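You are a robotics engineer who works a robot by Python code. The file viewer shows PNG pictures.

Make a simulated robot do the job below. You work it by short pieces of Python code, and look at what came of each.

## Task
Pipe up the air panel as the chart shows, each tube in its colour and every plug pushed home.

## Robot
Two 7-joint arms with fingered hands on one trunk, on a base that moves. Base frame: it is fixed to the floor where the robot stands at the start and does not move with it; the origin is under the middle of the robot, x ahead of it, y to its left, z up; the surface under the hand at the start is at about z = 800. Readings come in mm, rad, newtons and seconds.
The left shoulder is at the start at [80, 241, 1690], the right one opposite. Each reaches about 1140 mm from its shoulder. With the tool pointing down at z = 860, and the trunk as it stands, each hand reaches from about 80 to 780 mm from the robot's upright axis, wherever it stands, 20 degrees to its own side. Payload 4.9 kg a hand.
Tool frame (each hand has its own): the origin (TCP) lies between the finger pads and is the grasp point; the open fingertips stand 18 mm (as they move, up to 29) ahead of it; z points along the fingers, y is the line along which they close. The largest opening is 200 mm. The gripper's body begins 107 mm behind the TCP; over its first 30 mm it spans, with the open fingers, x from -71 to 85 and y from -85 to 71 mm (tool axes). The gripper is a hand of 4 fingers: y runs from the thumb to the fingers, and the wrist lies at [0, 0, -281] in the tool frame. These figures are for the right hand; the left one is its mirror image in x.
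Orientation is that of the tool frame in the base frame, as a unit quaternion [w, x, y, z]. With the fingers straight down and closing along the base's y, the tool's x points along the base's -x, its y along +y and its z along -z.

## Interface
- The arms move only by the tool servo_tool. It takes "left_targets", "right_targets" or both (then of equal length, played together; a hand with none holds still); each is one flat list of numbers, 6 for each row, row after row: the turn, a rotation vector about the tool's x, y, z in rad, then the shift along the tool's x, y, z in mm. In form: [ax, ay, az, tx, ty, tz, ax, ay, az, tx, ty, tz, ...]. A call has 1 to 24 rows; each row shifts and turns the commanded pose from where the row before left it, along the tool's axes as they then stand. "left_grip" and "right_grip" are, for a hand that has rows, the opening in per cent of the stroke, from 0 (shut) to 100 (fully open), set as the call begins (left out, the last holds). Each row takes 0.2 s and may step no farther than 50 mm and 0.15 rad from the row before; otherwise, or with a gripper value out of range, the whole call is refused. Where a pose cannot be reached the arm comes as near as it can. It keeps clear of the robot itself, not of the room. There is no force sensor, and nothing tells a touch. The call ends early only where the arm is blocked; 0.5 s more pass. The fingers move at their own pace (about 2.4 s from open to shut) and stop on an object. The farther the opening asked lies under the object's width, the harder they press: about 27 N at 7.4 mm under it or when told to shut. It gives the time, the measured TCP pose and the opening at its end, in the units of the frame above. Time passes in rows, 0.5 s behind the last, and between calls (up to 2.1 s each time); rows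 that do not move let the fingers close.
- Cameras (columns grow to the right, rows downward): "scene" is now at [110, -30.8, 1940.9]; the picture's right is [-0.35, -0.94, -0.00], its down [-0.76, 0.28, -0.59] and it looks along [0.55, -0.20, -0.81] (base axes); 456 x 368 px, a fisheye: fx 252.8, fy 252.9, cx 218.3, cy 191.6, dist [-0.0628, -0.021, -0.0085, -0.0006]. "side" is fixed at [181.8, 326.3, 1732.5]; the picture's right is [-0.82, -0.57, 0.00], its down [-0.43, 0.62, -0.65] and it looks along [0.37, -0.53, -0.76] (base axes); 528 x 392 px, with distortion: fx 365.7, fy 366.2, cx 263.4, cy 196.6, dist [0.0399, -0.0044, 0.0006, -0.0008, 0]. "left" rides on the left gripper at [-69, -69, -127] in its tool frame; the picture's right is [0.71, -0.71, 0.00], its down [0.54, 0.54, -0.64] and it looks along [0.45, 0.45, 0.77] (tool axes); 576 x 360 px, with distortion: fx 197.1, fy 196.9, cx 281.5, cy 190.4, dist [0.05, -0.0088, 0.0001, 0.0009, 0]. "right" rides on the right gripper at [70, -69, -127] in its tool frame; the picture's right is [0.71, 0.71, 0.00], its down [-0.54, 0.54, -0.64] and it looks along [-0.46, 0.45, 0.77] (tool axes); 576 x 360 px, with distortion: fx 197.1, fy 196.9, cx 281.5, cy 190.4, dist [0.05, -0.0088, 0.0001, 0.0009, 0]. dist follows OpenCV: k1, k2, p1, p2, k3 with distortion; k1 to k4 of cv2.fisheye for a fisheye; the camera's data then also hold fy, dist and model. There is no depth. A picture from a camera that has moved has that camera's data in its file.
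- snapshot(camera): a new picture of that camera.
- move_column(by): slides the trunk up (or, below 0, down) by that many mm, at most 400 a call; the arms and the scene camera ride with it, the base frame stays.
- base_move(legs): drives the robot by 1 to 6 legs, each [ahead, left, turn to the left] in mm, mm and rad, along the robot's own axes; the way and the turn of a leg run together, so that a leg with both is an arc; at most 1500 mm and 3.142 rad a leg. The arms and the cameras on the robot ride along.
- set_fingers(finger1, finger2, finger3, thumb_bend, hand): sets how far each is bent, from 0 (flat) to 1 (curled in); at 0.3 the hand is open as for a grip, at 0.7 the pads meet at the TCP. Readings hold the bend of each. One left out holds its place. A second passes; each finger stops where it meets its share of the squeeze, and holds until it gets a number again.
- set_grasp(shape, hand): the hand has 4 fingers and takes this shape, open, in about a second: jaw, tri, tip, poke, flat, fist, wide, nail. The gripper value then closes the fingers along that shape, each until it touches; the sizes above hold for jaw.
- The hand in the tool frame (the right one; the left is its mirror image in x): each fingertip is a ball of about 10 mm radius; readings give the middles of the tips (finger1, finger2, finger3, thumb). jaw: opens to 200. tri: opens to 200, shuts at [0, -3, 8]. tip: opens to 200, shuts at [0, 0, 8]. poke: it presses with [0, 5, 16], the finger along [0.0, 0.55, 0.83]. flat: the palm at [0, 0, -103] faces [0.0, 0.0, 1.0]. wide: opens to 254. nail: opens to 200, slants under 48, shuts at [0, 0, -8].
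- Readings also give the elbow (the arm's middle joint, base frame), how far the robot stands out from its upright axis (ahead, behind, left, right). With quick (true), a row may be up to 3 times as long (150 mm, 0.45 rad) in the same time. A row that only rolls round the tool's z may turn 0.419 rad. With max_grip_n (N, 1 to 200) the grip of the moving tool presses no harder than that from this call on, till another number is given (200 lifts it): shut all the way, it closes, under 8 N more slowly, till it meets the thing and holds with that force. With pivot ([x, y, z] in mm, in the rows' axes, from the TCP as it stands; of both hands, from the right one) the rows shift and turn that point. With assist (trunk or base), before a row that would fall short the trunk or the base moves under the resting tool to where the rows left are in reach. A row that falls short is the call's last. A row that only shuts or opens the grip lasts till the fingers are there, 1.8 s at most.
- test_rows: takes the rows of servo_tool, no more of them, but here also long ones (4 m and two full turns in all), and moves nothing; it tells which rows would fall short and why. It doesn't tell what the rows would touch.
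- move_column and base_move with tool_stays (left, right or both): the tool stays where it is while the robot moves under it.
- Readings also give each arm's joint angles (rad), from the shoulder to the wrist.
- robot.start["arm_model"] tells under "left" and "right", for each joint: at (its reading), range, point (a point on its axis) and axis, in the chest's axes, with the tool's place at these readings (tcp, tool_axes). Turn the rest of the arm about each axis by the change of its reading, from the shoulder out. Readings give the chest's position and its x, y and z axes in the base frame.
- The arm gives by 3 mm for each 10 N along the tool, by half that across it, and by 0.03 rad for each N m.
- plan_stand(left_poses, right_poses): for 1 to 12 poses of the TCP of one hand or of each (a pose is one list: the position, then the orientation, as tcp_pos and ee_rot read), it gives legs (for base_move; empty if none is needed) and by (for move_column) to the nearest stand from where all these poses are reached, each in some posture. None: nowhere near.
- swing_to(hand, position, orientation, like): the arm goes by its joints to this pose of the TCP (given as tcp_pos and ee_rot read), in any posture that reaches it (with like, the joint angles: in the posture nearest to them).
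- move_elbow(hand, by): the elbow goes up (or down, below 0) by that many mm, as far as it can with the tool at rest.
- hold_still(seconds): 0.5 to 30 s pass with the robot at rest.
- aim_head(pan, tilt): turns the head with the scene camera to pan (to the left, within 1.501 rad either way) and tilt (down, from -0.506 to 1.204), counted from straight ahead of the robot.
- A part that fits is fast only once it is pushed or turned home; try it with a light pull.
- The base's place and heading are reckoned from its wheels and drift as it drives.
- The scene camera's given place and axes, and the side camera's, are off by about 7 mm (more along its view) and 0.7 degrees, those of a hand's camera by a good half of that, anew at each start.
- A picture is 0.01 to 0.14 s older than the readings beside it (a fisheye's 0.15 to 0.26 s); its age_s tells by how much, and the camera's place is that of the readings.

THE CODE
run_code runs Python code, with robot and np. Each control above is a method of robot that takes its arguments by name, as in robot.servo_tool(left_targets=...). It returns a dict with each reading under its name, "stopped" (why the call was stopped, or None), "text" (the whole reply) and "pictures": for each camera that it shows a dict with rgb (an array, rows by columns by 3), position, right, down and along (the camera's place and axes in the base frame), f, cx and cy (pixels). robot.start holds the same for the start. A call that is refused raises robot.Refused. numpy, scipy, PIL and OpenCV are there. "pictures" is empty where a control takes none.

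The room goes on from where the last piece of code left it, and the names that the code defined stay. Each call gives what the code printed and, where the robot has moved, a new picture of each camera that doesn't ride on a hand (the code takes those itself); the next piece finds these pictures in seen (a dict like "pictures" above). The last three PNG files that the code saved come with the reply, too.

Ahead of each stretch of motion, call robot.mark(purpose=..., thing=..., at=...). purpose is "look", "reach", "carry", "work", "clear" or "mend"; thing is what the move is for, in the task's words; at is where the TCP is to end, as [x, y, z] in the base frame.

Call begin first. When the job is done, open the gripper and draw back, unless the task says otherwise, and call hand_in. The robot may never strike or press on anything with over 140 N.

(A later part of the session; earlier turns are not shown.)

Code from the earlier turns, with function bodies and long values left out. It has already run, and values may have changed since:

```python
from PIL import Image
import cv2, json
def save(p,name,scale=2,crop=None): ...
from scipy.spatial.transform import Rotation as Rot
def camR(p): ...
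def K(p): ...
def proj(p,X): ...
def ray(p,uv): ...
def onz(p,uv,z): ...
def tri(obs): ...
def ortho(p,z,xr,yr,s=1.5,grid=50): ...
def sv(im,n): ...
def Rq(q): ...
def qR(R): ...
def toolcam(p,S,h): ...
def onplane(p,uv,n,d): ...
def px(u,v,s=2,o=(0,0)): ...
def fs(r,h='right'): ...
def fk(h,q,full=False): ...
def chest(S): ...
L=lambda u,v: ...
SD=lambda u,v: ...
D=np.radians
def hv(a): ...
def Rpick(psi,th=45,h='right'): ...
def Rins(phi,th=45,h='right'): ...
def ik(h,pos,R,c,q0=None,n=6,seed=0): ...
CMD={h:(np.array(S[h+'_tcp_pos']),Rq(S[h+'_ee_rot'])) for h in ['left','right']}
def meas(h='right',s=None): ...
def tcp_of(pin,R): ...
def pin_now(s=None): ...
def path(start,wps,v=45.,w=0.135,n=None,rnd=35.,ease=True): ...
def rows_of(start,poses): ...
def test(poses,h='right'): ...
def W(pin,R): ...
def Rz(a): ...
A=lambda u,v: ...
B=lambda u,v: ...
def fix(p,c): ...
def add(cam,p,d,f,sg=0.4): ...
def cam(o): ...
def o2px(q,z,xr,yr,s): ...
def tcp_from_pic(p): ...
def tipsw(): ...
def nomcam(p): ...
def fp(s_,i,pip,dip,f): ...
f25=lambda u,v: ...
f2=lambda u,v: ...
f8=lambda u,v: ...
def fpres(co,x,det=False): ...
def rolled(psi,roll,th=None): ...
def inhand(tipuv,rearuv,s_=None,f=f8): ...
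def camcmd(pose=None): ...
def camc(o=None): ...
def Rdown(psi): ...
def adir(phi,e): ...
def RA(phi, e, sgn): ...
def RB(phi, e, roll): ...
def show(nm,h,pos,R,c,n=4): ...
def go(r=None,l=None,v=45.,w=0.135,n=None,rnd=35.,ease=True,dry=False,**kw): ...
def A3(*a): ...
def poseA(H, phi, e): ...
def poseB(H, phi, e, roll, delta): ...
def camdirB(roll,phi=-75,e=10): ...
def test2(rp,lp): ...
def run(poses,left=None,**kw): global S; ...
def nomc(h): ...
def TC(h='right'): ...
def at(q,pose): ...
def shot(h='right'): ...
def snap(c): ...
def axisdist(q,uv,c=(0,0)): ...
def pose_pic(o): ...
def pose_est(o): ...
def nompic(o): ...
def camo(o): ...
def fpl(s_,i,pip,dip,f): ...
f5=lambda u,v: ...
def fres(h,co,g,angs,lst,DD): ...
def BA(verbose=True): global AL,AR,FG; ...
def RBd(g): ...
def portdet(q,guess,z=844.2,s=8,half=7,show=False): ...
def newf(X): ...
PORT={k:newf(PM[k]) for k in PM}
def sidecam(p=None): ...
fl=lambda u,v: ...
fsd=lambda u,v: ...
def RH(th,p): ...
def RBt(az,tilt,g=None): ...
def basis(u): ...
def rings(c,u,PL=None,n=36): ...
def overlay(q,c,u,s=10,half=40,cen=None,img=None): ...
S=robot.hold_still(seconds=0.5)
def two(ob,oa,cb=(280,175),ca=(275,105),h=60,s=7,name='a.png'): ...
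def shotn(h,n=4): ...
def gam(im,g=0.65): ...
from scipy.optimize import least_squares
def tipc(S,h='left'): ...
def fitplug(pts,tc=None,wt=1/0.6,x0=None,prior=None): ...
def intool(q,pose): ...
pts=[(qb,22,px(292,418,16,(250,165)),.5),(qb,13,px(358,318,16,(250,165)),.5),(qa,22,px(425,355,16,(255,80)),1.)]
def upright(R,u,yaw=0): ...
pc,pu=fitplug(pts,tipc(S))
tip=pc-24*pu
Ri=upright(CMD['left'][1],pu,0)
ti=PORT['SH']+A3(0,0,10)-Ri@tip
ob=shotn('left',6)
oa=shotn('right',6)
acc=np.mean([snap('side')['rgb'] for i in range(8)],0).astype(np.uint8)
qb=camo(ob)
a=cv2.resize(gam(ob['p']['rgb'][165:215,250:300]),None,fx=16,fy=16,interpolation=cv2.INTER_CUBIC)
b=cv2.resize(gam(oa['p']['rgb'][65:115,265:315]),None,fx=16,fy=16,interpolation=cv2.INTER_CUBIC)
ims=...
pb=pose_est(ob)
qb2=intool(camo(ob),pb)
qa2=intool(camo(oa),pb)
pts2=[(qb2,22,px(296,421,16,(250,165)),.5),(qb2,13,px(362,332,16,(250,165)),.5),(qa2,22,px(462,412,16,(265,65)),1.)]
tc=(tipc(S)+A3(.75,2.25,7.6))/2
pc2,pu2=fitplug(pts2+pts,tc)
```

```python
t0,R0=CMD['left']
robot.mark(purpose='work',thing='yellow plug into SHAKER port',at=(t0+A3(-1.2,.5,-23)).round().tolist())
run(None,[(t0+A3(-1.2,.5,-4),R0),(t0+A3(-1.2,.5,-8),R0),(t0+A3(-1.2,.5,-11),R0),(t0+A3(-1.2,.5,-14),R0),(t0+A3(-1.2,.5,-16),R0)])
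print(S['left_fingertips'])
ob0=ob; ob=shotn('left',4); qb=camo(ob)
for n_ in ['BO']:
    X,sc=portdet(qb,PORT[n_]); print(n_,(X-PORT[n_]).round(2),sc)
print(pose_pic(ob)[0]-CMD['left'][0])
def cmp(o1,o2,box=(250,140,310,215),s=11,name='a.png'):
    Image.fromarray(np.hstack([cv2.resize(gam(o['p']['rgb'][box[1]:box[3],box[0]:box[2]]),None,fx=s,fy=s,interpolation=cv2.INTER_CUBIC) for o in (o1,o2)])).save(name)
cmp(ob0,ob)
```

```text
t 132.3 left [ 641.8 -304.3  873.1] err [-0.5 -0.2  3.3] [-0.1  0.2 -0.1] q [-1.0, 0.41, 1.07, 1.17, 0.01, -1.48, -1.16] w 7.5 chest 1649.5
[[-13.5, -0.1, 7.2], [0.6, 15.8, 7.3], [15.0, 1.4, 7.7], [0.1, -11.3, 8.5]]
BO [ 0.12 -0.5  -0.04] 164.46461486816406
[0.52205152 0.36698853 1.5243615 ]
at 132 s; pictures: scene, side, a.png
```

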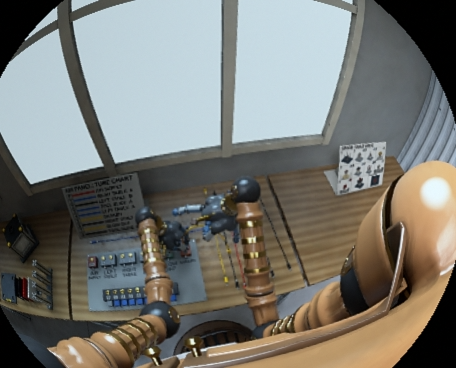

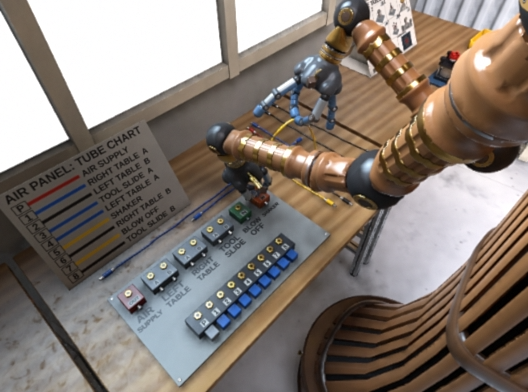

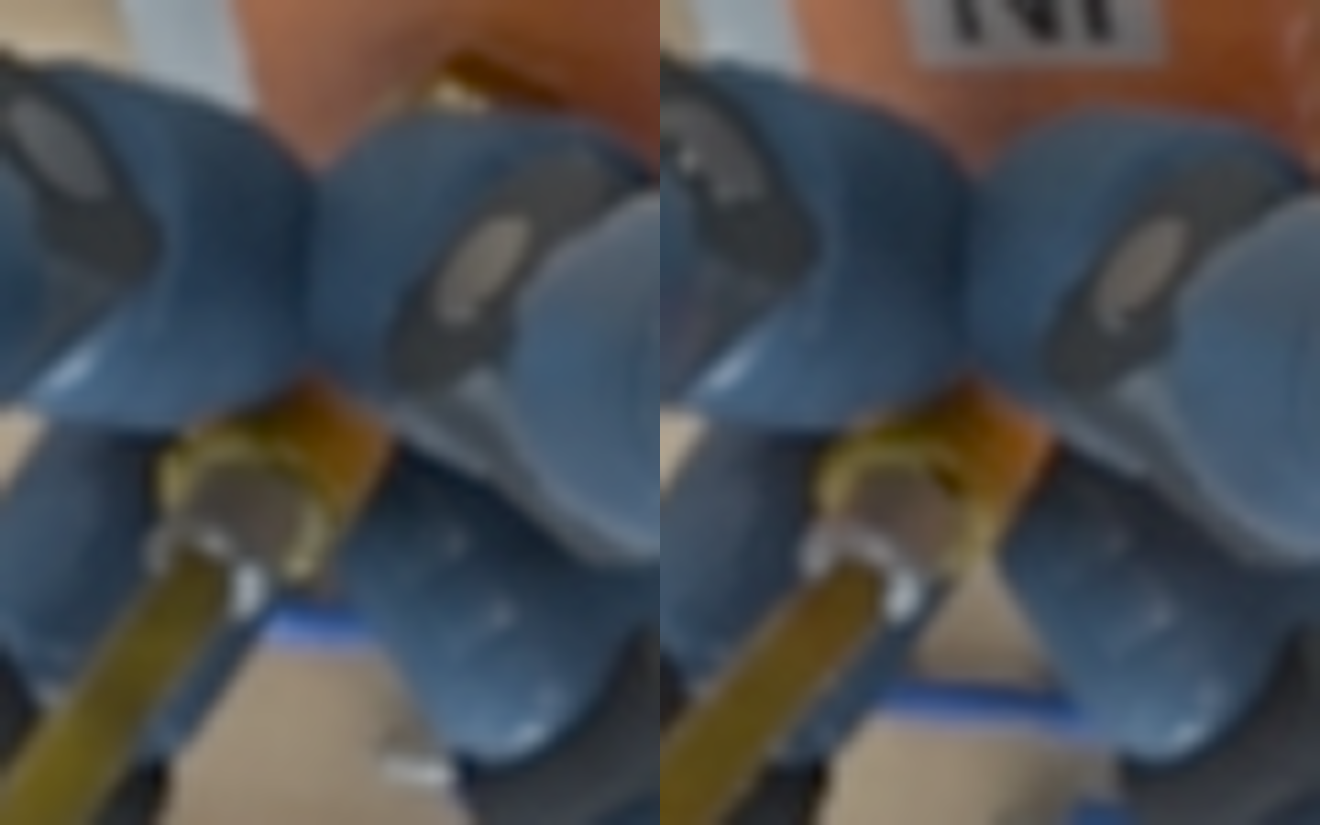

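```python
def drop(o1,o2,planes):
    """shift of the camera between two pictures by matching top-down views of flat patches; planes: (x,y,z,half)"""
    q1=at(TC(o1['h']),(pose_est(o1)[0],o1['cmd'][1])); q1['rgb']=o1['p']['rgb']
    g1=cv2.GaussianBlur(q1['rgb'].astype(np.float32).mean(2),(0,0),.8); g2=cv2.GaussianBlur(o2['p']['rgb'].astype(np.float32).mean(2),(0,0),.8)
    from scipy.ndimage import map_coordinates as mc
    Ps=[]
    for x,y,z,hf in planes:
        xs,ys=np.meshgrid(np.arange(-hf,hf,.7),np.arange(-hf,hf,.7)); Ps.append(np.stack([x+xs.ravel(),y+ys.ravel(),z+0*xs.ravel()],1))
    def samp(g,q,Pn):
        uv=proj(q,Pn); v=mc(g,[uv[:,1],uv[:,0]],order=1,mode='nearest'); return (v-v.mean())/v.std()
    ref=[samp(g1,q1,Pn) for Pn in Ps]
    t1=pose_est(o1)[0]
    def res(x):
        q=at(TC(o2['h']),(t1+o2['cmd'][0]-o1['cmd'][0]+x[:3],Rot.from_rotvec(x[3:]/300).as_matrix()@o2['cmd'][1]))
        return np.concatenate([(samp(g2,q,Pn)-r)*.3 for Pn,r in zip(Ps,ref)]+[x[3:]*.5])
    s_=least_squares(res,np.zeros(6),diff_step=None,x_scale=1,loss='soft_l1',jac=lambda x:np.stack([(res(x+.1*e)-res(x-.1*e))/.2 for e in np.eye(6)],1))
    print('extra shift',s_.x[:3].round(2),'turn deg',np.degrees(s_.x[3:]/300).round(2),'rms',np.sqrt(np.mean(s_.fun**2)).round(3)); return s_.x
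drop(ob0,ob,[(657,-225,844.2,7),(634,-222,837,10),(621,-306,837,8),(572,-300,808.3,14),(572,-215,808.3,20),(570,-190,808.3,15)])
save(dict(rgb=gam(ob['p']['rgb'],.8)),'b.png',2.5)
```

```text
extra shift [-0.14  0.98  1.16] turn deg [ 0.18 -0.26  0.31] rms 0.109
at 132 s; pictures: b.png
```

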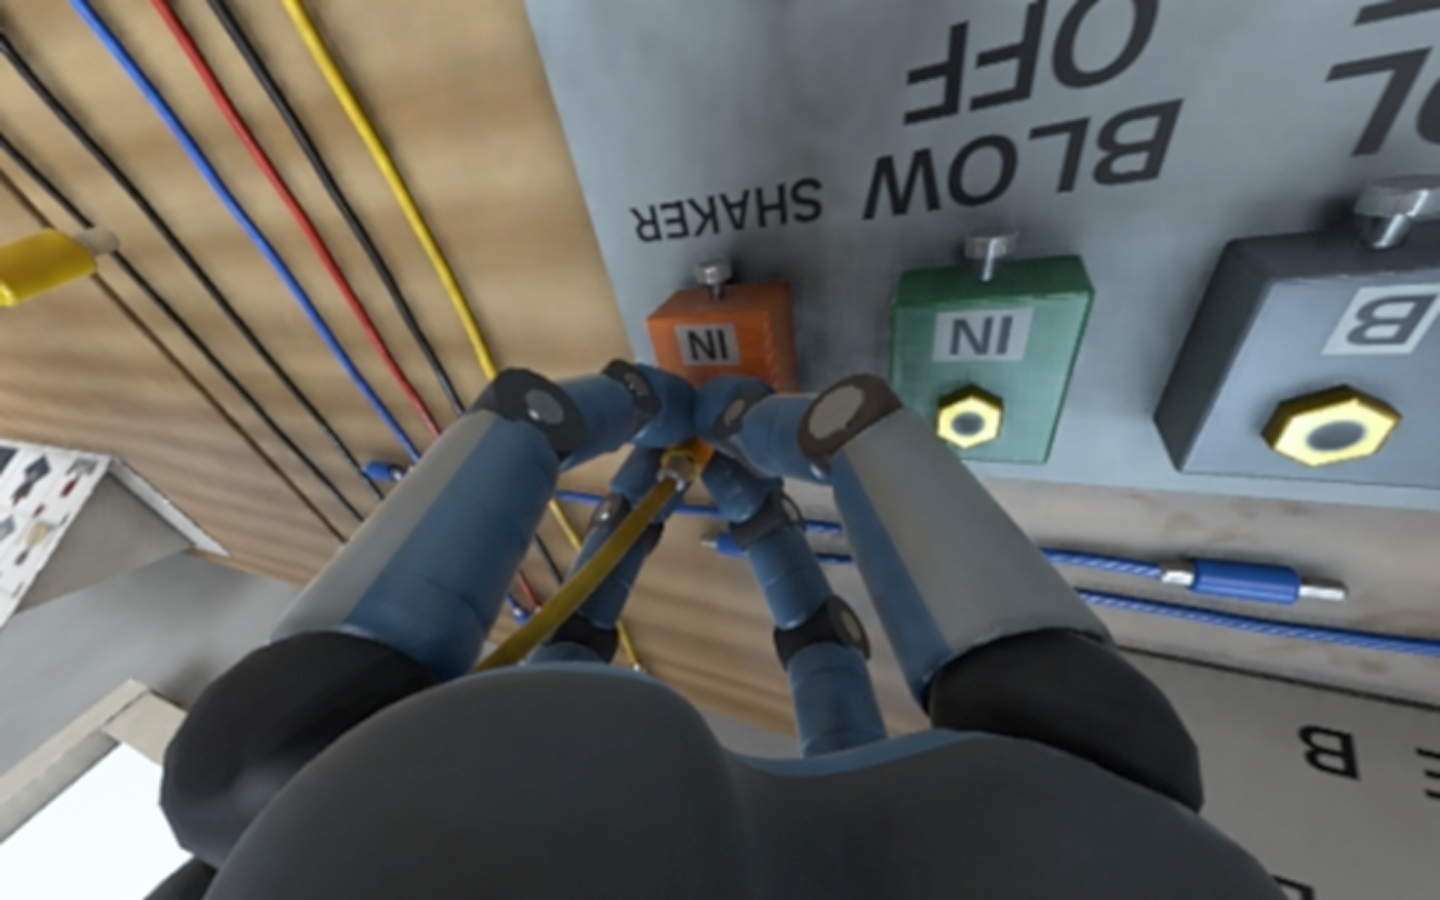

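```python
t0,R0=CMD['left']; ta,Ra=CMD['right']
run([(ta+A3(5,5,-25)*k,Ra) for k in (.5,.85,1)],[(t0+A3(0,0,-2*k),R0) for k in (1,2,3)])
print(S['left_fingertips'])
ob1=ob; ob=shotn('left',4)
print(pose_pic(ob)[0]-CMD['left'][0])
PATCH_SH=[(657,-225,844.2,7),(634,-222,837,10),(621,-306,837,8),(572,-300,808.3,14),(572,-215,808.3,20),(570,-190,808.3,15)]
drop(ob0,ob,PATCH_SH)
cmp(ob1,ob)
```

```text
t 133.4 right [ 580.  -399.  1079.9] err [ 0.   1.  -0.1] [0.1 0.  0.2] q [1.03, -0.23, -0.92, 2.13, 0.22, -1.78, 0.53] w 0.0 chest 1650.3
t 133.4 left [ 643.3 -303.2  870. ] err [1.  0.9 6.2] [-0.2 -0.  -0.1] q [-0.99, 0.41, 1.07, 1.15, 0.01, -1.47, -1.17] w 7.5 chest 1650.3
[[-13.5, -0.1, 7.2], [0.0, 16.5, 8.3], [15.0, 1.4, 7.7], [0.1, -11.3, 8.5]]
[0.03992376 0.83665374 5.85048707]
extra shift [0.11 1.06 4.08] turn deg [ 0.07 -0.28  0.27] rms 0.091
at 135 s; pictures: scene, side, a.png
```

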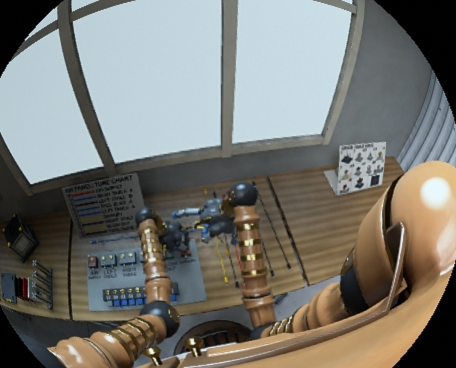

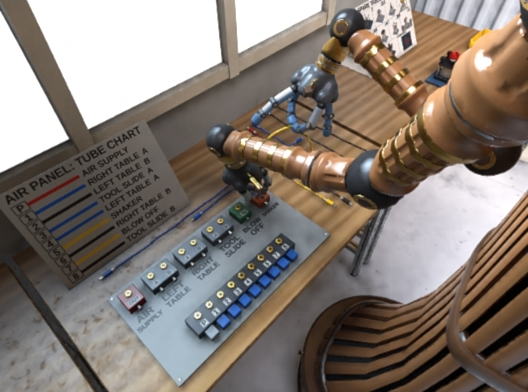

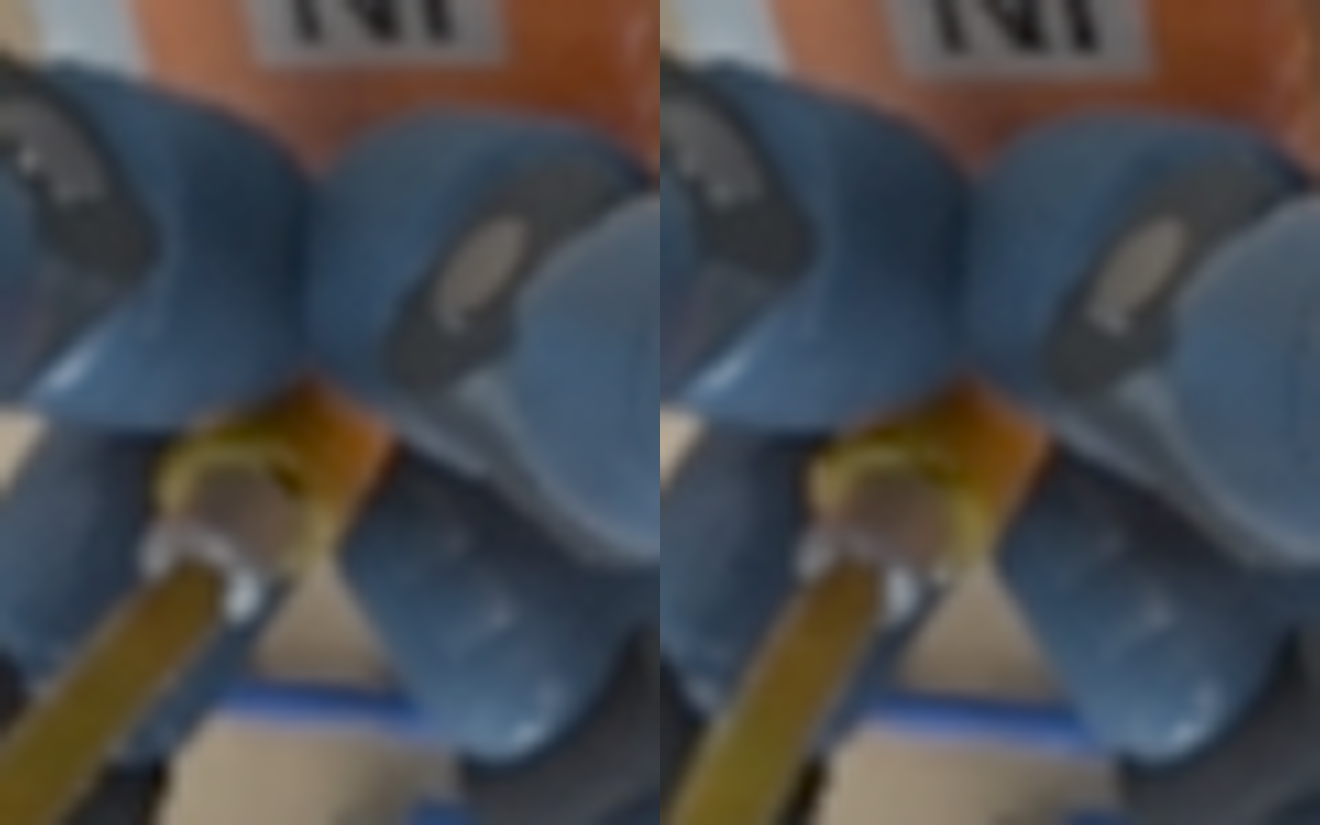

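```python
t0,R0=CMD['left']
run(None,[(t0+A3(0,0,-k),R0) for k in (2.5,5,7)])
print(S['left_fingertips'])
ob1=ob; ob=shotn('left',4)
print(pose_pic(ob)[0]-CMD['left'][0])
drop(ob0,ob,PATCH_SH)
cmp(ob1,ob)
```

```text
t 135.7 left [ 643.3 -304.8  865.1] err [ 1.  -0.7  8.3] [-0.1 -0.2 -0. ] q [-0.98, 0.42, 1.06, 1.14, 0.01, -1.46, -1.17] w 8.3 chest 1649.7
[[-13.5, -0.1, 7.2], [-0.4, 16.5, 8.0], [13.8, 1.2, 6.9], [0.4, -9.6, 6.6]]
[1.0729275  1.06446579 8.45334168]
extra shift [0.6  0.98 7.65] turn deg [ 0.11 -0.24  0.13] rms 0.079
at 136 s; pictures: scene, side, a.png
```

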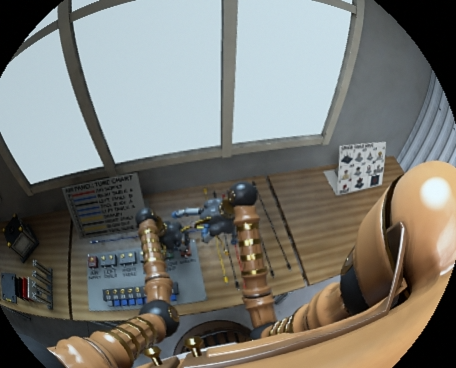

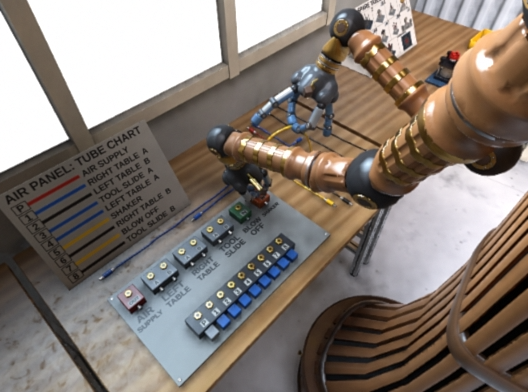

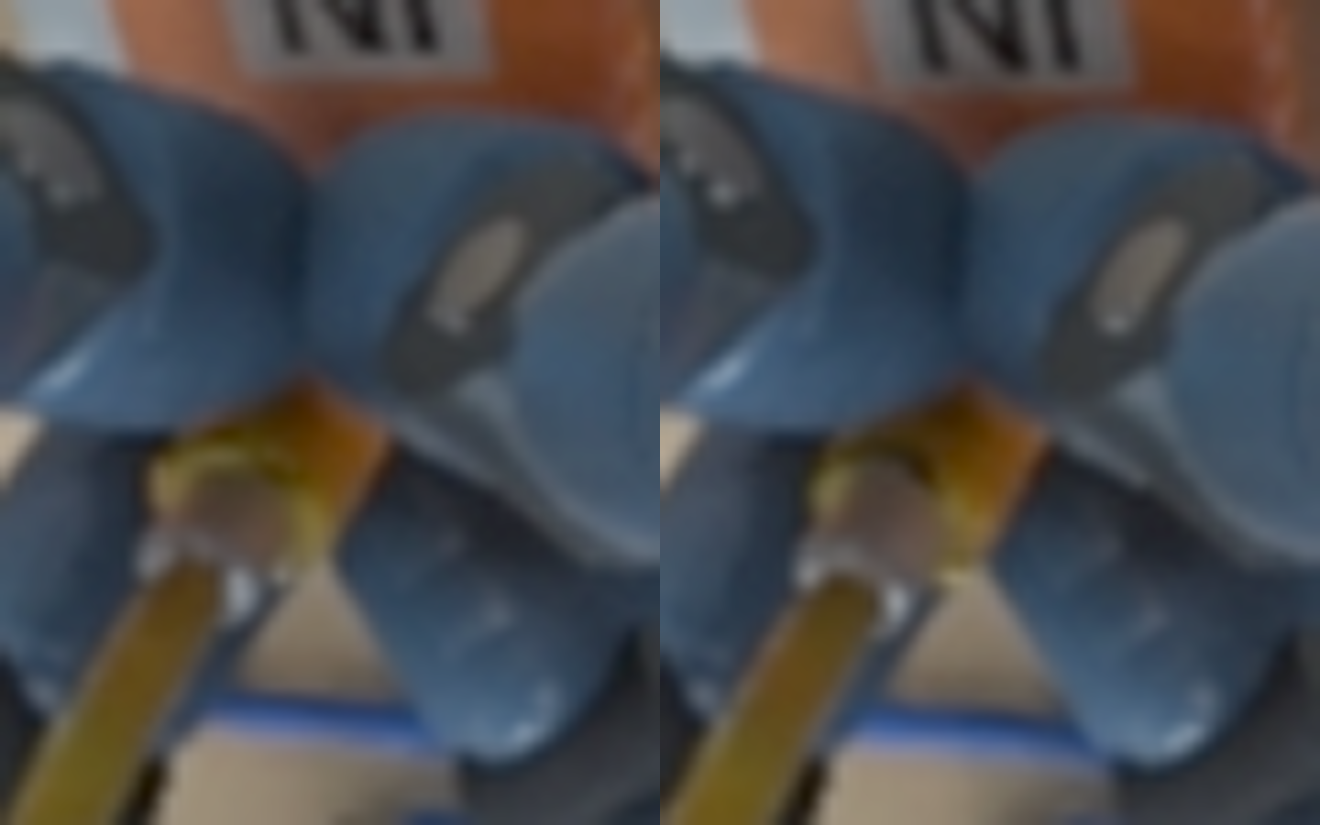

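```python
t0,R0=CMD['left']
run(None,[(t0+A3(0,0,-k),R0) for k in (2,4)])
print(S['left_fingertips'])
ob1=ob; ob=shotn('left',4)
print(pose_pic(ob)[0]-CMD['left'][0])
drop(ob0,ob,PATCH_SH)
cmp(ob1,ob)
```

```text
t 137.0 left [ 644.4 -302.7  864.9] err [ 2.1  1.4 12.1] [-0.2 -0.3 -0. ] q [-0.97, 0.42, 1.06, 1.13, 0.01, -1.45, -1.18] w 8.4 chest 1650.3
[[-13.5, -0.1, 7.2], [-0.2, 17.0, 7.8], [13.8, 1.2, 6.9], [0.4, -9.6, 6.6]]
[ 1.98863587  0.82825562 11.13083102]
extra shift [ 1.2   1.21 10.89] turn deg [ 0.08 -0.16  0.06] rms 0.072
at 137 s; pictures: scene, side, a.png
```

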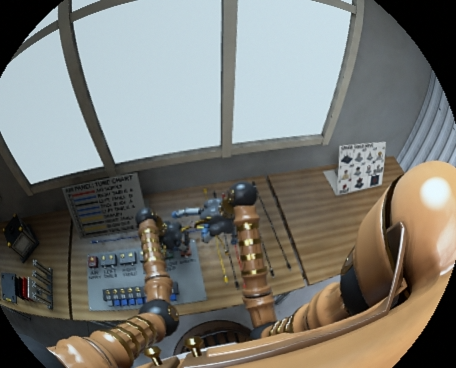

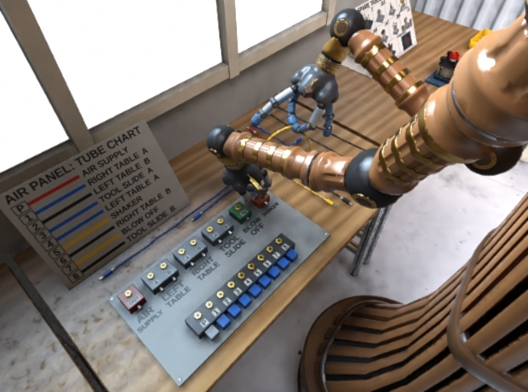

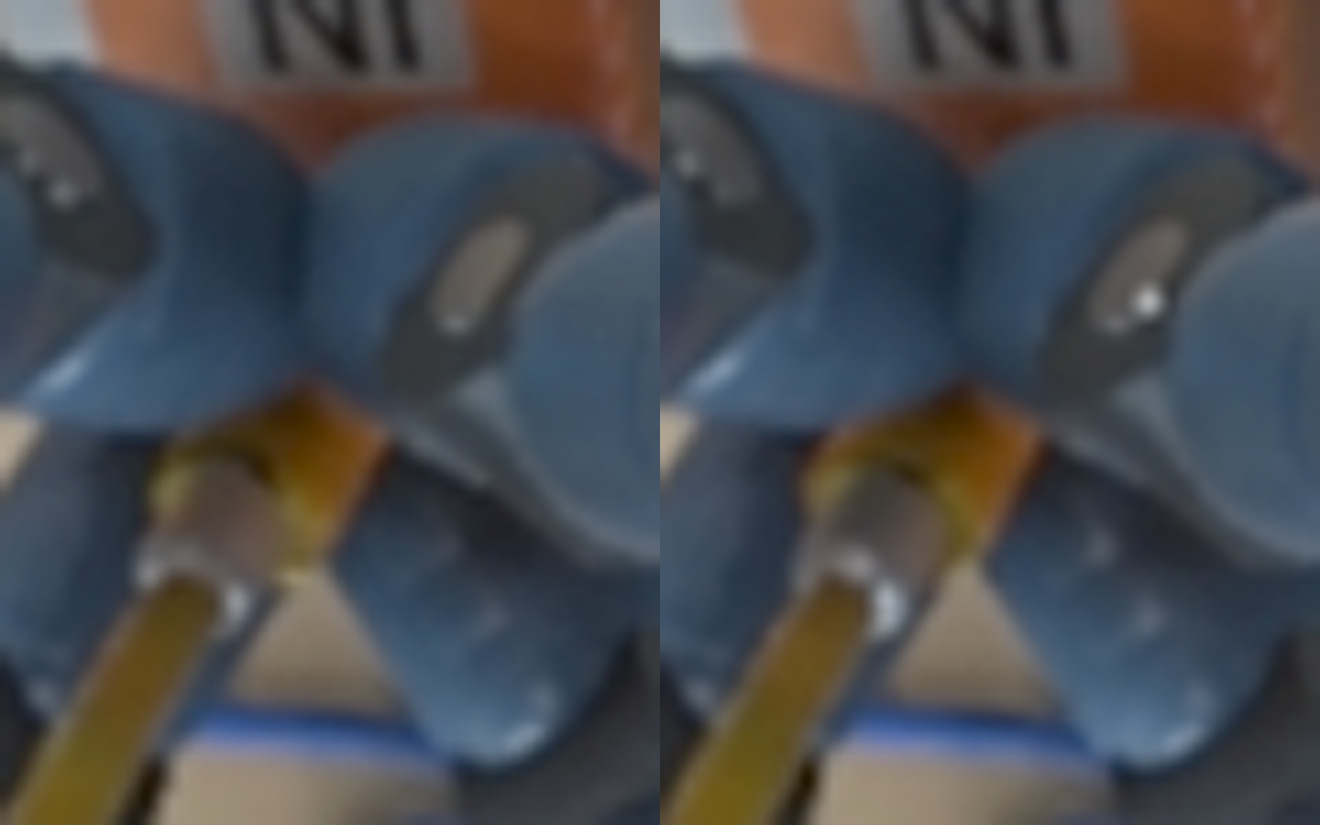

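```python
t0,R0=CMD['left']
robot.mark(purpose='work',thing='light pull on the yellow plug in SHAKER',at=(t0+A3(0,0,15)).round().tolist())
run(None,[(t0+A3(0,0,k),R0) for k in (6,12,15.5)])
print(S['left_fingertips'])
ob1=ob; ob=shotn('left',4)
print(pose_pic(ob)[0]-CMD['left'][0])
drop(ob0,ob,PATCH_SH)
cmp(ob1,ob)
```

```text
t 138.4 left [ 643.8 -303.5  866.2] err [ 1.5  0.6 -2.1] [ 0.2  0.  -0.1] q [-0.99, 0.41, 1.06, 1.15, 0.02, -1.46, -1.16] w 7.5 chest 1649.8
[[-11.7, -0.1, 7.2], [1.2, 15.8, 7.5], [15.2, 1.1, 8.4], [-0.4, -11.4, 8.1]]
[ 0.44157522  0.91795344 -3.55851063]
extra shift [ 0.36  0.76 -3.16] turn deg [ 0.28 -0.23  0.16] rms 0.088
at 139 s; pictures: scene, side, a.png
```

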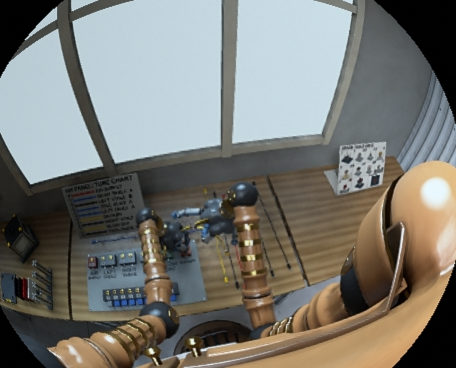

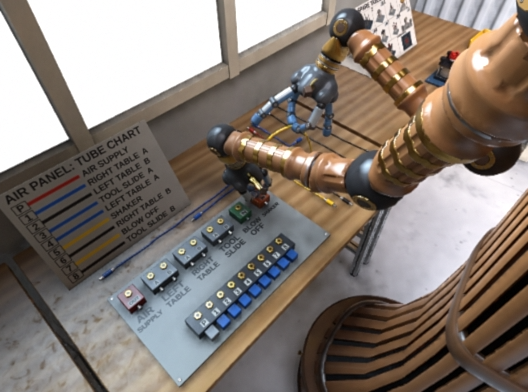

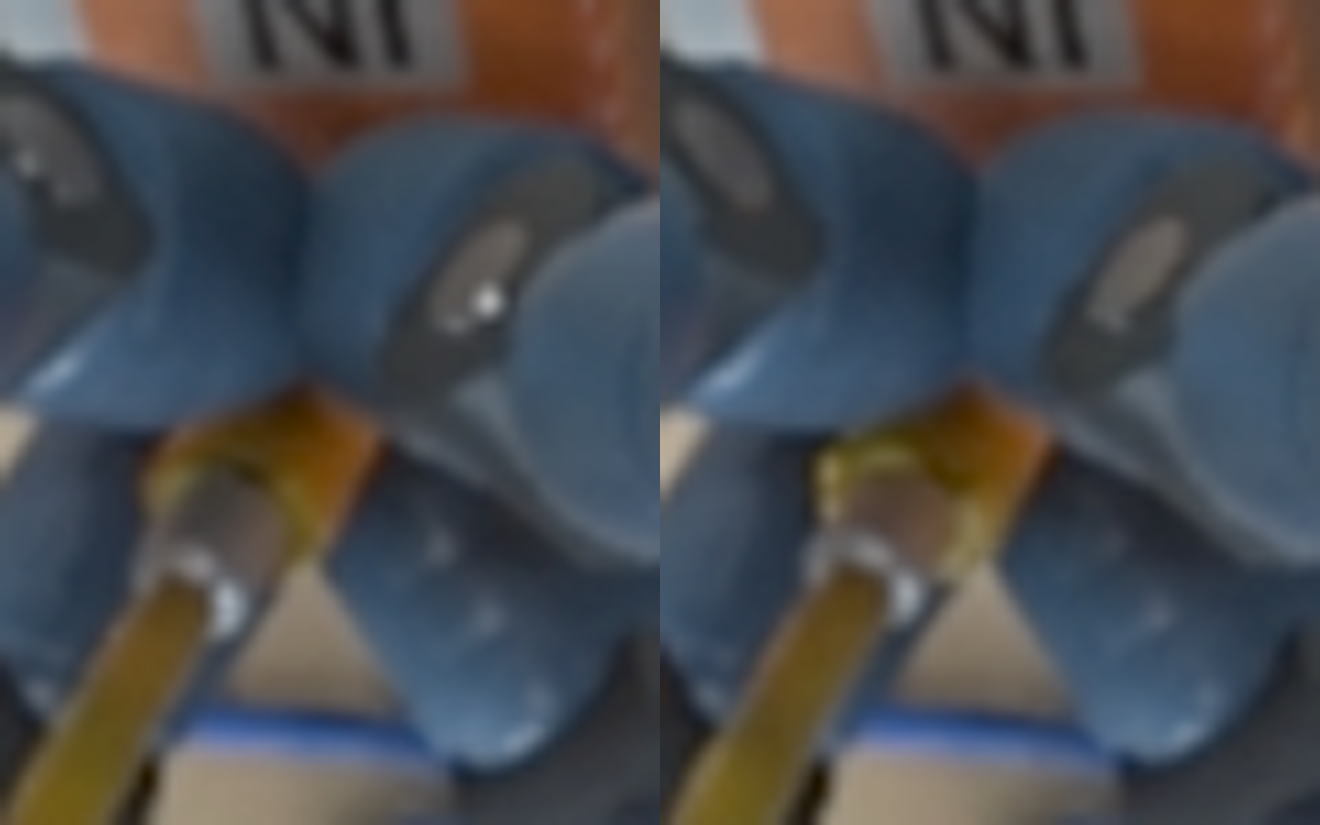

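```python
def RBu(u,w):
    """left hand whose wrist lies along w from the fingertips; the plug axis u leans toward the gap across from the camera"""
    w=np.array(w,float); w/=np.linalg.norm(w); z=-w; g=u-(u@w)*w; g/=np.linalg.norm(g); k=np.cross(z,g)
    x=(g-k)/np.sqrt(2); y=(g+k)/np.sqrt(2); return np.stack([x,y,z],1)
def up(az,t): return np.sin(D(t))*hv(az)+A3(0,0,np.cos(D(t)))
def smooth(start,wps,n,v=45.,w=0.135,rnd=35.):
    fine=[start]+path(start,wps,v,w,200,rnd,False); s=np.arange(1,n+1)/n; s=s-np.sin(2*np.pi*s)/(2*np.pi)
    out=[]
    for x in s*200:
        i=min(int(x),199); f=x-i; R0,R1=fine[i][1],fine[i+1][1]
        out.append((fine[i][0]*(1-f)+fine[i+1][0]*f,R0@Rot.from_rotvec(f*Rot.from_matrix(R0.T@R1).as_rotvec()).as_matrix()))
    return out
def steps(start,ps):
    r=np.array(rows_of(start,ps)).reshape(-1,6); return np.linalg.norm(r[:,3:],axis=1).max().round(1),np.linalg.norm(r[:,:3],axis=1).max().round(3)
Rg=RBu(up(340,22),up(52,28)); print(Rg.round(2),np.linalg.det(Rg))
t0,R0=CMD['left']
lp=[(t0,R0)]*2+path((t0,R0),[(t0-60*R0[:,2],R0),(A3(590,-175,985),Rot.from_matrix([R0,Rg]).mean().as_matrix()),(A3(450,-170,985),Rg)],n=16)
sh=PORT['SH']
rw=[(A3(*(sh+118*hv(a))[:2],z),RH(a-180,p)) for a,z,p in [(210,1076,16),(185,1072,8),(160,1070,0)]]
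rp=[CMD['right']]*4+smooth(CMD['right'],rw,18)
print(steps(CMD['left'],lp),steps(CMD['right'],rp))
lp=lp+[lp[-1]]*(len(rp)-len(lp))
test2(rp,lp)
```

```text
[[ 0.81 -0.52 -0.29]
 [-0.59 -0.72 -0.37]
 [-0.02  0.47 -0.88]] 0.9999999999999999
(np.float64(24.8), np.float64(0.081)) (np.float64(16.8), np.float64(0.152))
every row is in reach
left fingertips at the last pose, as now bent (base frame): [[439.0, -165.0, 979.0], [441.0, -185.0, 985.0], [460.0, -182.0, 978.0], [454.0, -165.0, 973.0]]
right fingertips at the last pose, as now bent (base frame): [[647.0, -309.0, 1067.0], [530.0, -277.0, 1077.0], [419.0, -227.0, 1066.0], [536.0, -261.0, 1077.0]]
at 139 s; pictures: scene, side
```

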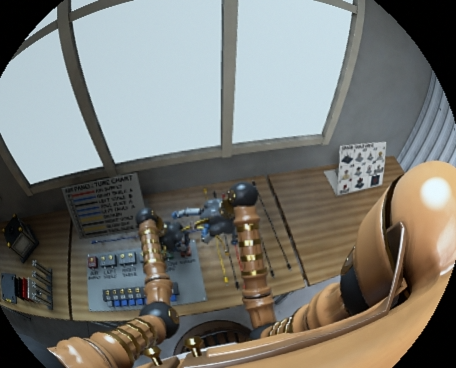

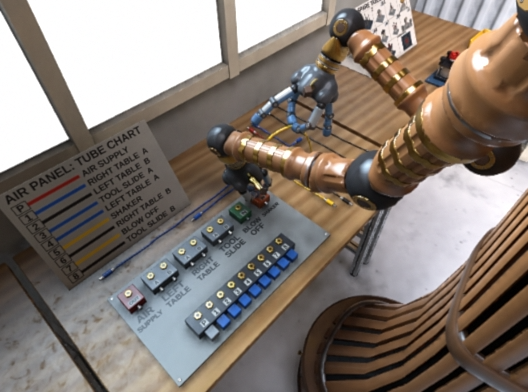

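```python
rp=[CMD['right']]*4+smooth(CMD['right'],rw,19); lp=lp+[lp[-1]]*(len(rp)-len(lp))
robot.mark(purpose='reach',thing='second plug of the first yellow tube',at=[450,-170,985])
run(rp,lp,left_grip=38)
ob=shot('left'); oa=shot('right')
save(dict(rgb=gam(ob['p']['rgb'],.8)),'b.png',2.5); save(oa['p'],'a.png',2.5)
```

```text
t 145.8 right [ 533.5 -267.5 1069.6] err [-0.1  1.3 -0.4] [-0.2  0.2 -0.1] q [1.38, -0.65, -1.44, 1.95, -0.67, -1.8, 1.78] w 0.0 chest 1649.6
t 145.8 left [ 451.3 -169.4  985.1] err [1.3 0.6 0.1] [-0.1 -0.1 -0.1] q [-1.16, -0.22, 0.89, 1.87, 0.65, -1.88, -1.78] w 75.1 chest 1649.6
at 146 s; pictures: scene, side, b.png, a.png
```

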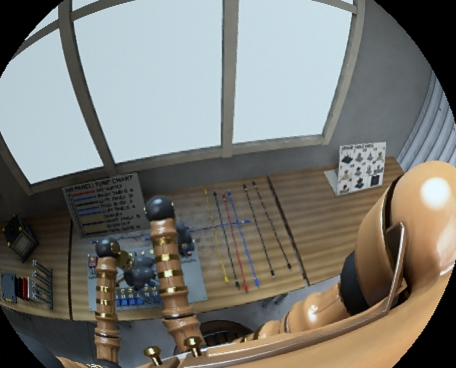

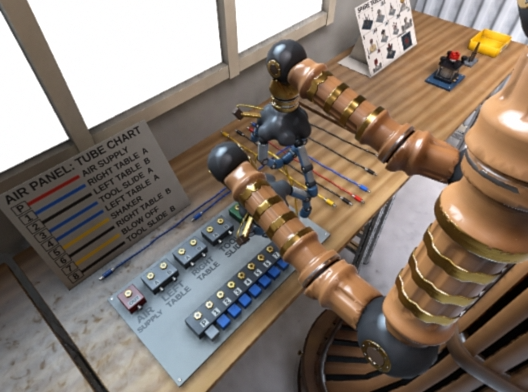

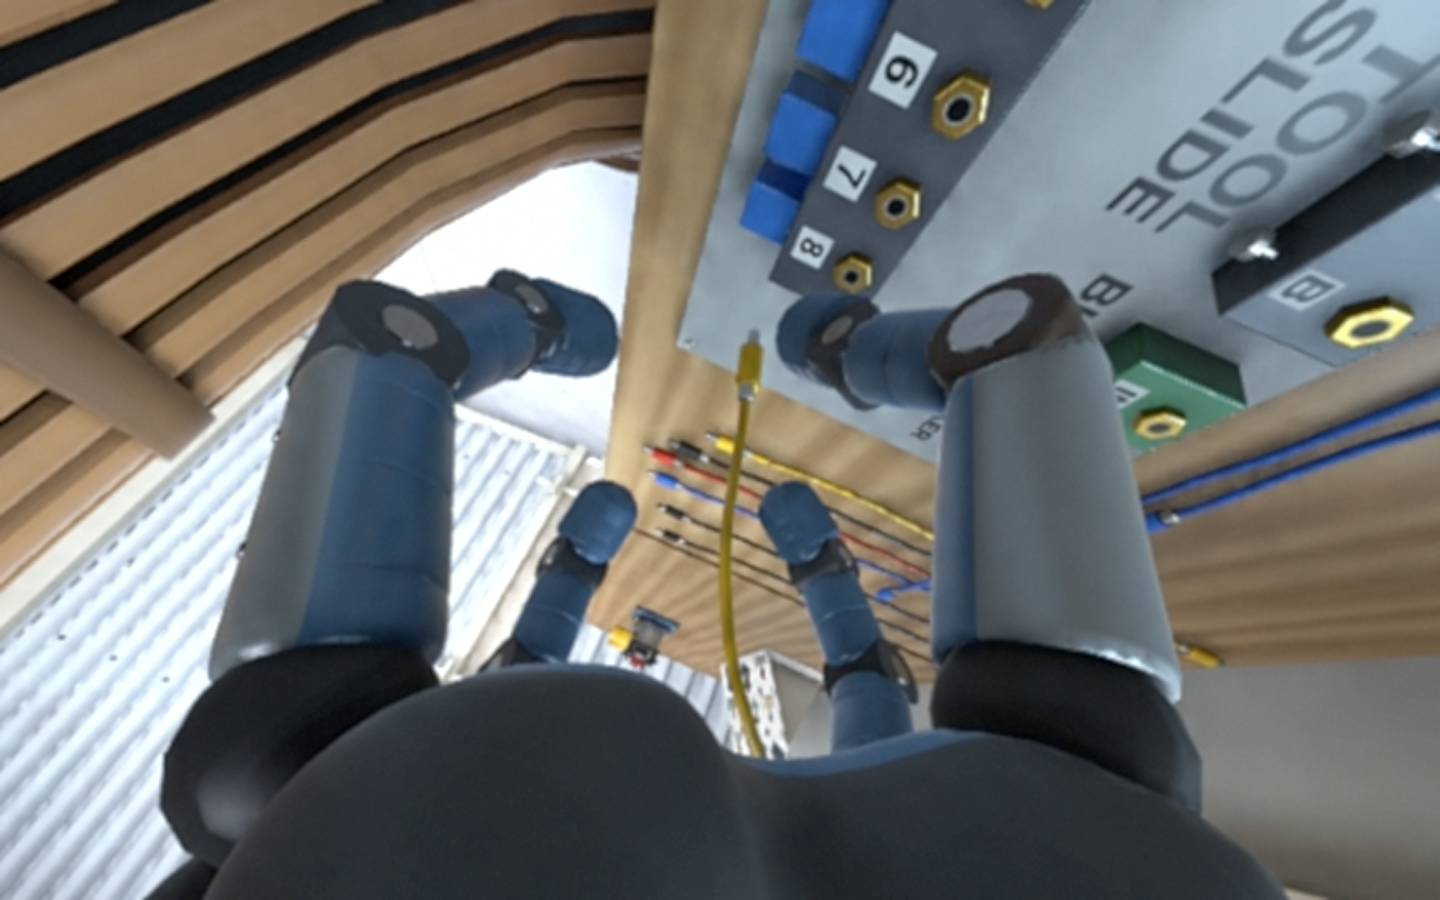

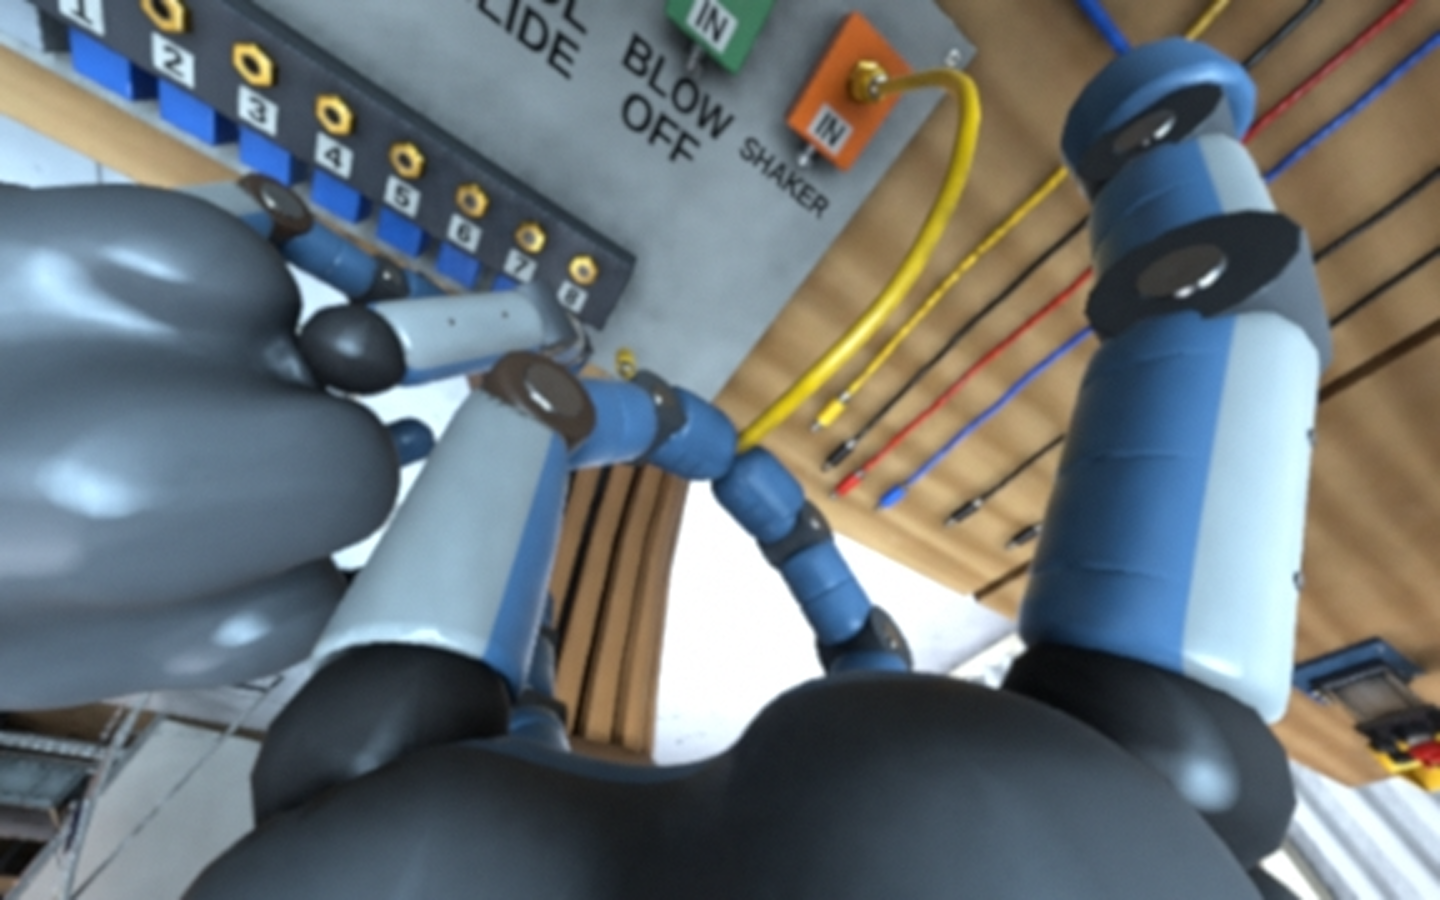

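```python
qb=camo(ob); qa=camo(oa)
print(tri([(qb,px(749,364,2.5)),(qa,px(625,360,2.5))]))
ob=shot('left'); oa=shot('right'); two(ob,oa,(298,148),(252,146),30,14)
```

```text
(array([ 448.37180008, -239.81322336,  876.62324024]), [array([ 0.7, -0.2]), array([-0. ,  0.6])])
at 146 s; pictures: a.png
```

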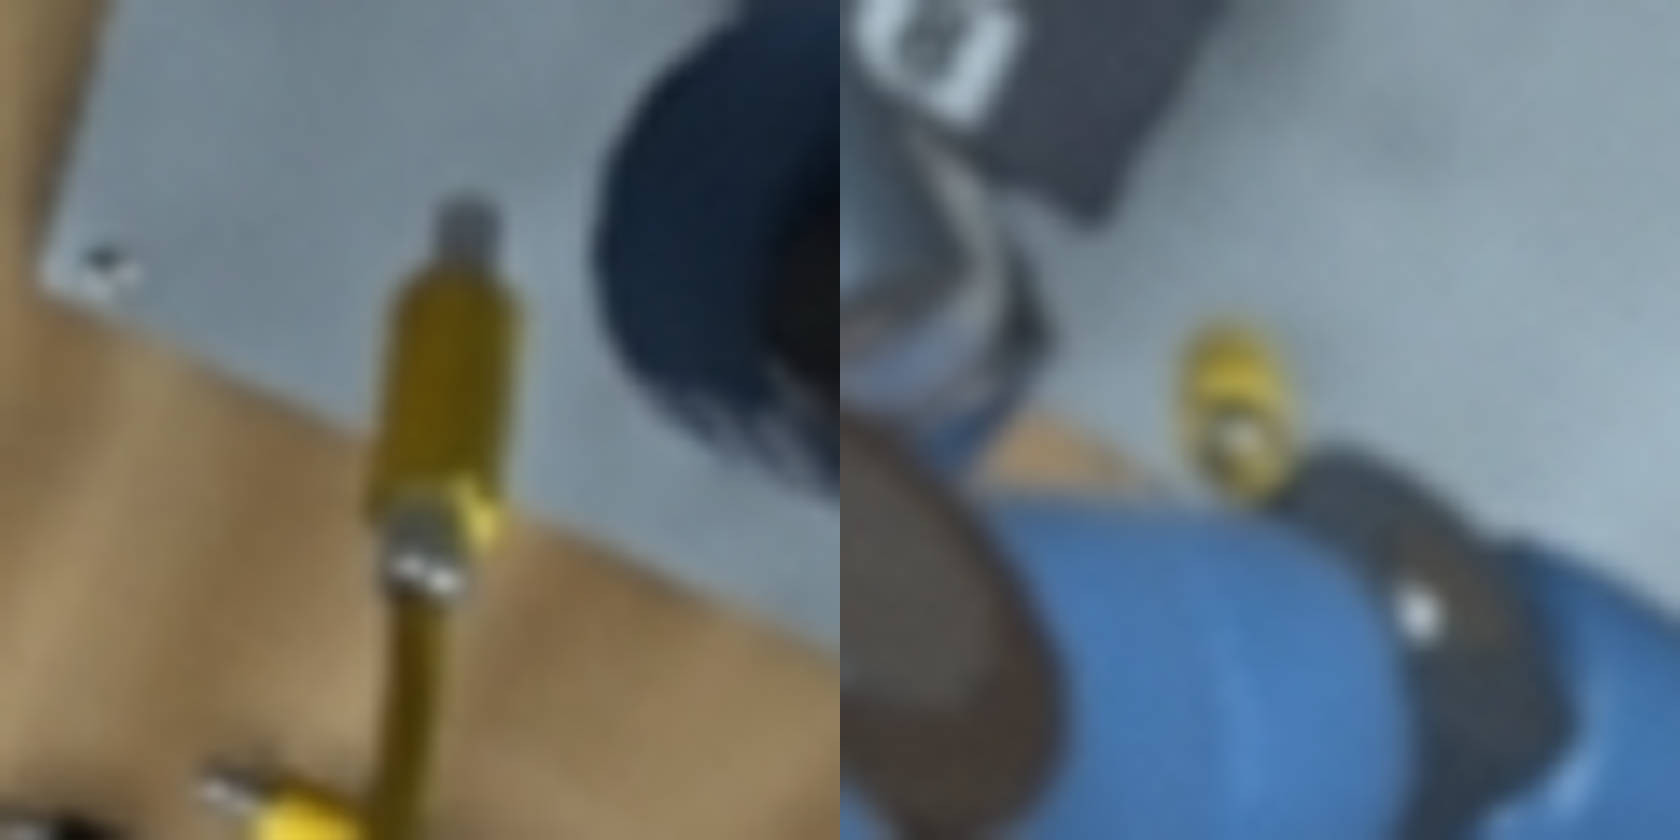

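```python
PL=[(-24,-13,3.3),(-13,13,6.8),(13,22,4.5)]
qb=camo(ob); qa=camo(oa)
def fitw(pts,c0,u0=A3(0,0,1),wu=None):
    def un(x): u=A3(x[3],x[4],1); return x[:3],u/np.linalg.norm(u)
    def res(x):
        c,u=un(x); r=[(proj(q,c+s*u)-uv)/sg for q,s,uv,sg in pts]
        if wu: r.append((u-u0)[:2]*wu)
        return np.concatenate(r)
    s_=least_squares(res,np.r_[c0,u0[:2]/u0[2]]); c,u=un(s_.x)
    print('c',c.round(1),'u',u.round(3),'tilt',np.degrees(np.arccos(u[2])).round(1),'az',np.degrees(np.arctan2(u[1],u[0])).round(0),'res',s_.fun.round(1)); return c,u
ob_=(268,118); oa_=(222,116)
wc,wu_=fitw([(qb,-24,px(468,215,14,ob_),.5),(qb,22,px(420,578,14,ob_),.5),(qb,0,px(447,400,14,ob_),.5),(qa,0,px(1232-840,395,14,oa_),.5),(qa,22,px(1243-840,447,14,oa_),.5)],A3(448,-240,877))
Image.fromarray(np.hstack([overlay(qb,wc,wu_,14,28),overlay(qa,wc,wu_,14,28)])).save('a.png')
```

```text
c [ 448.4 -240.2  877.9] u [ 0.233 -0.054  0.971] tilt 13.8 az -13.0 res [ 0.4 -0.3  1.8 -0.   0.6 -0.4  0.5  1.9 -0.6  1.7]
at 146 s; pictures: a.png
```

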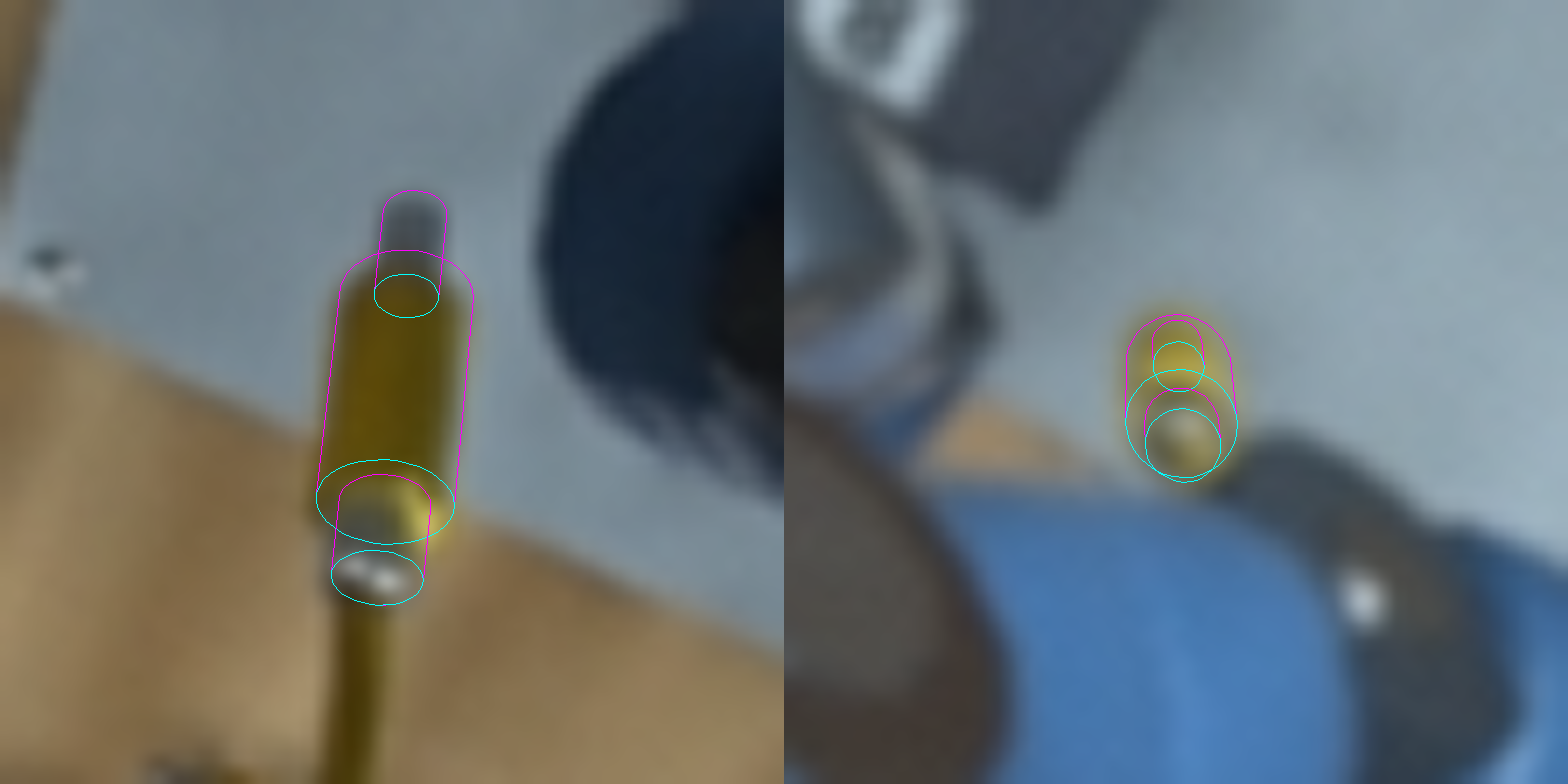

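```python
Rg=RBu(wu_,up(70,30)); tg=wc+2.5*wu_-8*Rg[:,2]
print(Rg.T@wu_)
lp=path(CMD['left'],[(tg-45*Rg[:,2],Rg),(tg,Rg)],n=6)
r=test(lp,'left')
if 'every row' in r['text']:
    robot.mark(purpose='reach',thing='second plug of the first yellow tube',at=tg.round().tolist())
    run(None,lp,left_grip=30)
    ob=shot('left'); oa=shot('right'); two(ob,oa,(280,175),(252,146),45,9)
```

```text
[ 0.36629515  0.36629515 -0.85536877]
every row is in reach
left fingertips at the last pose, as now bent (base frame): [[411.0, -213.0, 873.0], [422.0, -272.0, 903.0], [488.0, -268.0, 888.0], [477.0, -208.0, 857.0]]
t 147.8 left [ 452.7 -237.   888. ] err [ 2.3 -0.5  0.8] [-0.2  0.3 -0. ] q [-1.14, -0.24, 0.72, 1.67, 0.69, -1.46, -1.86] w 59.9 chest 1649.7
at 148 s; pictures: scene, side, a.png
```

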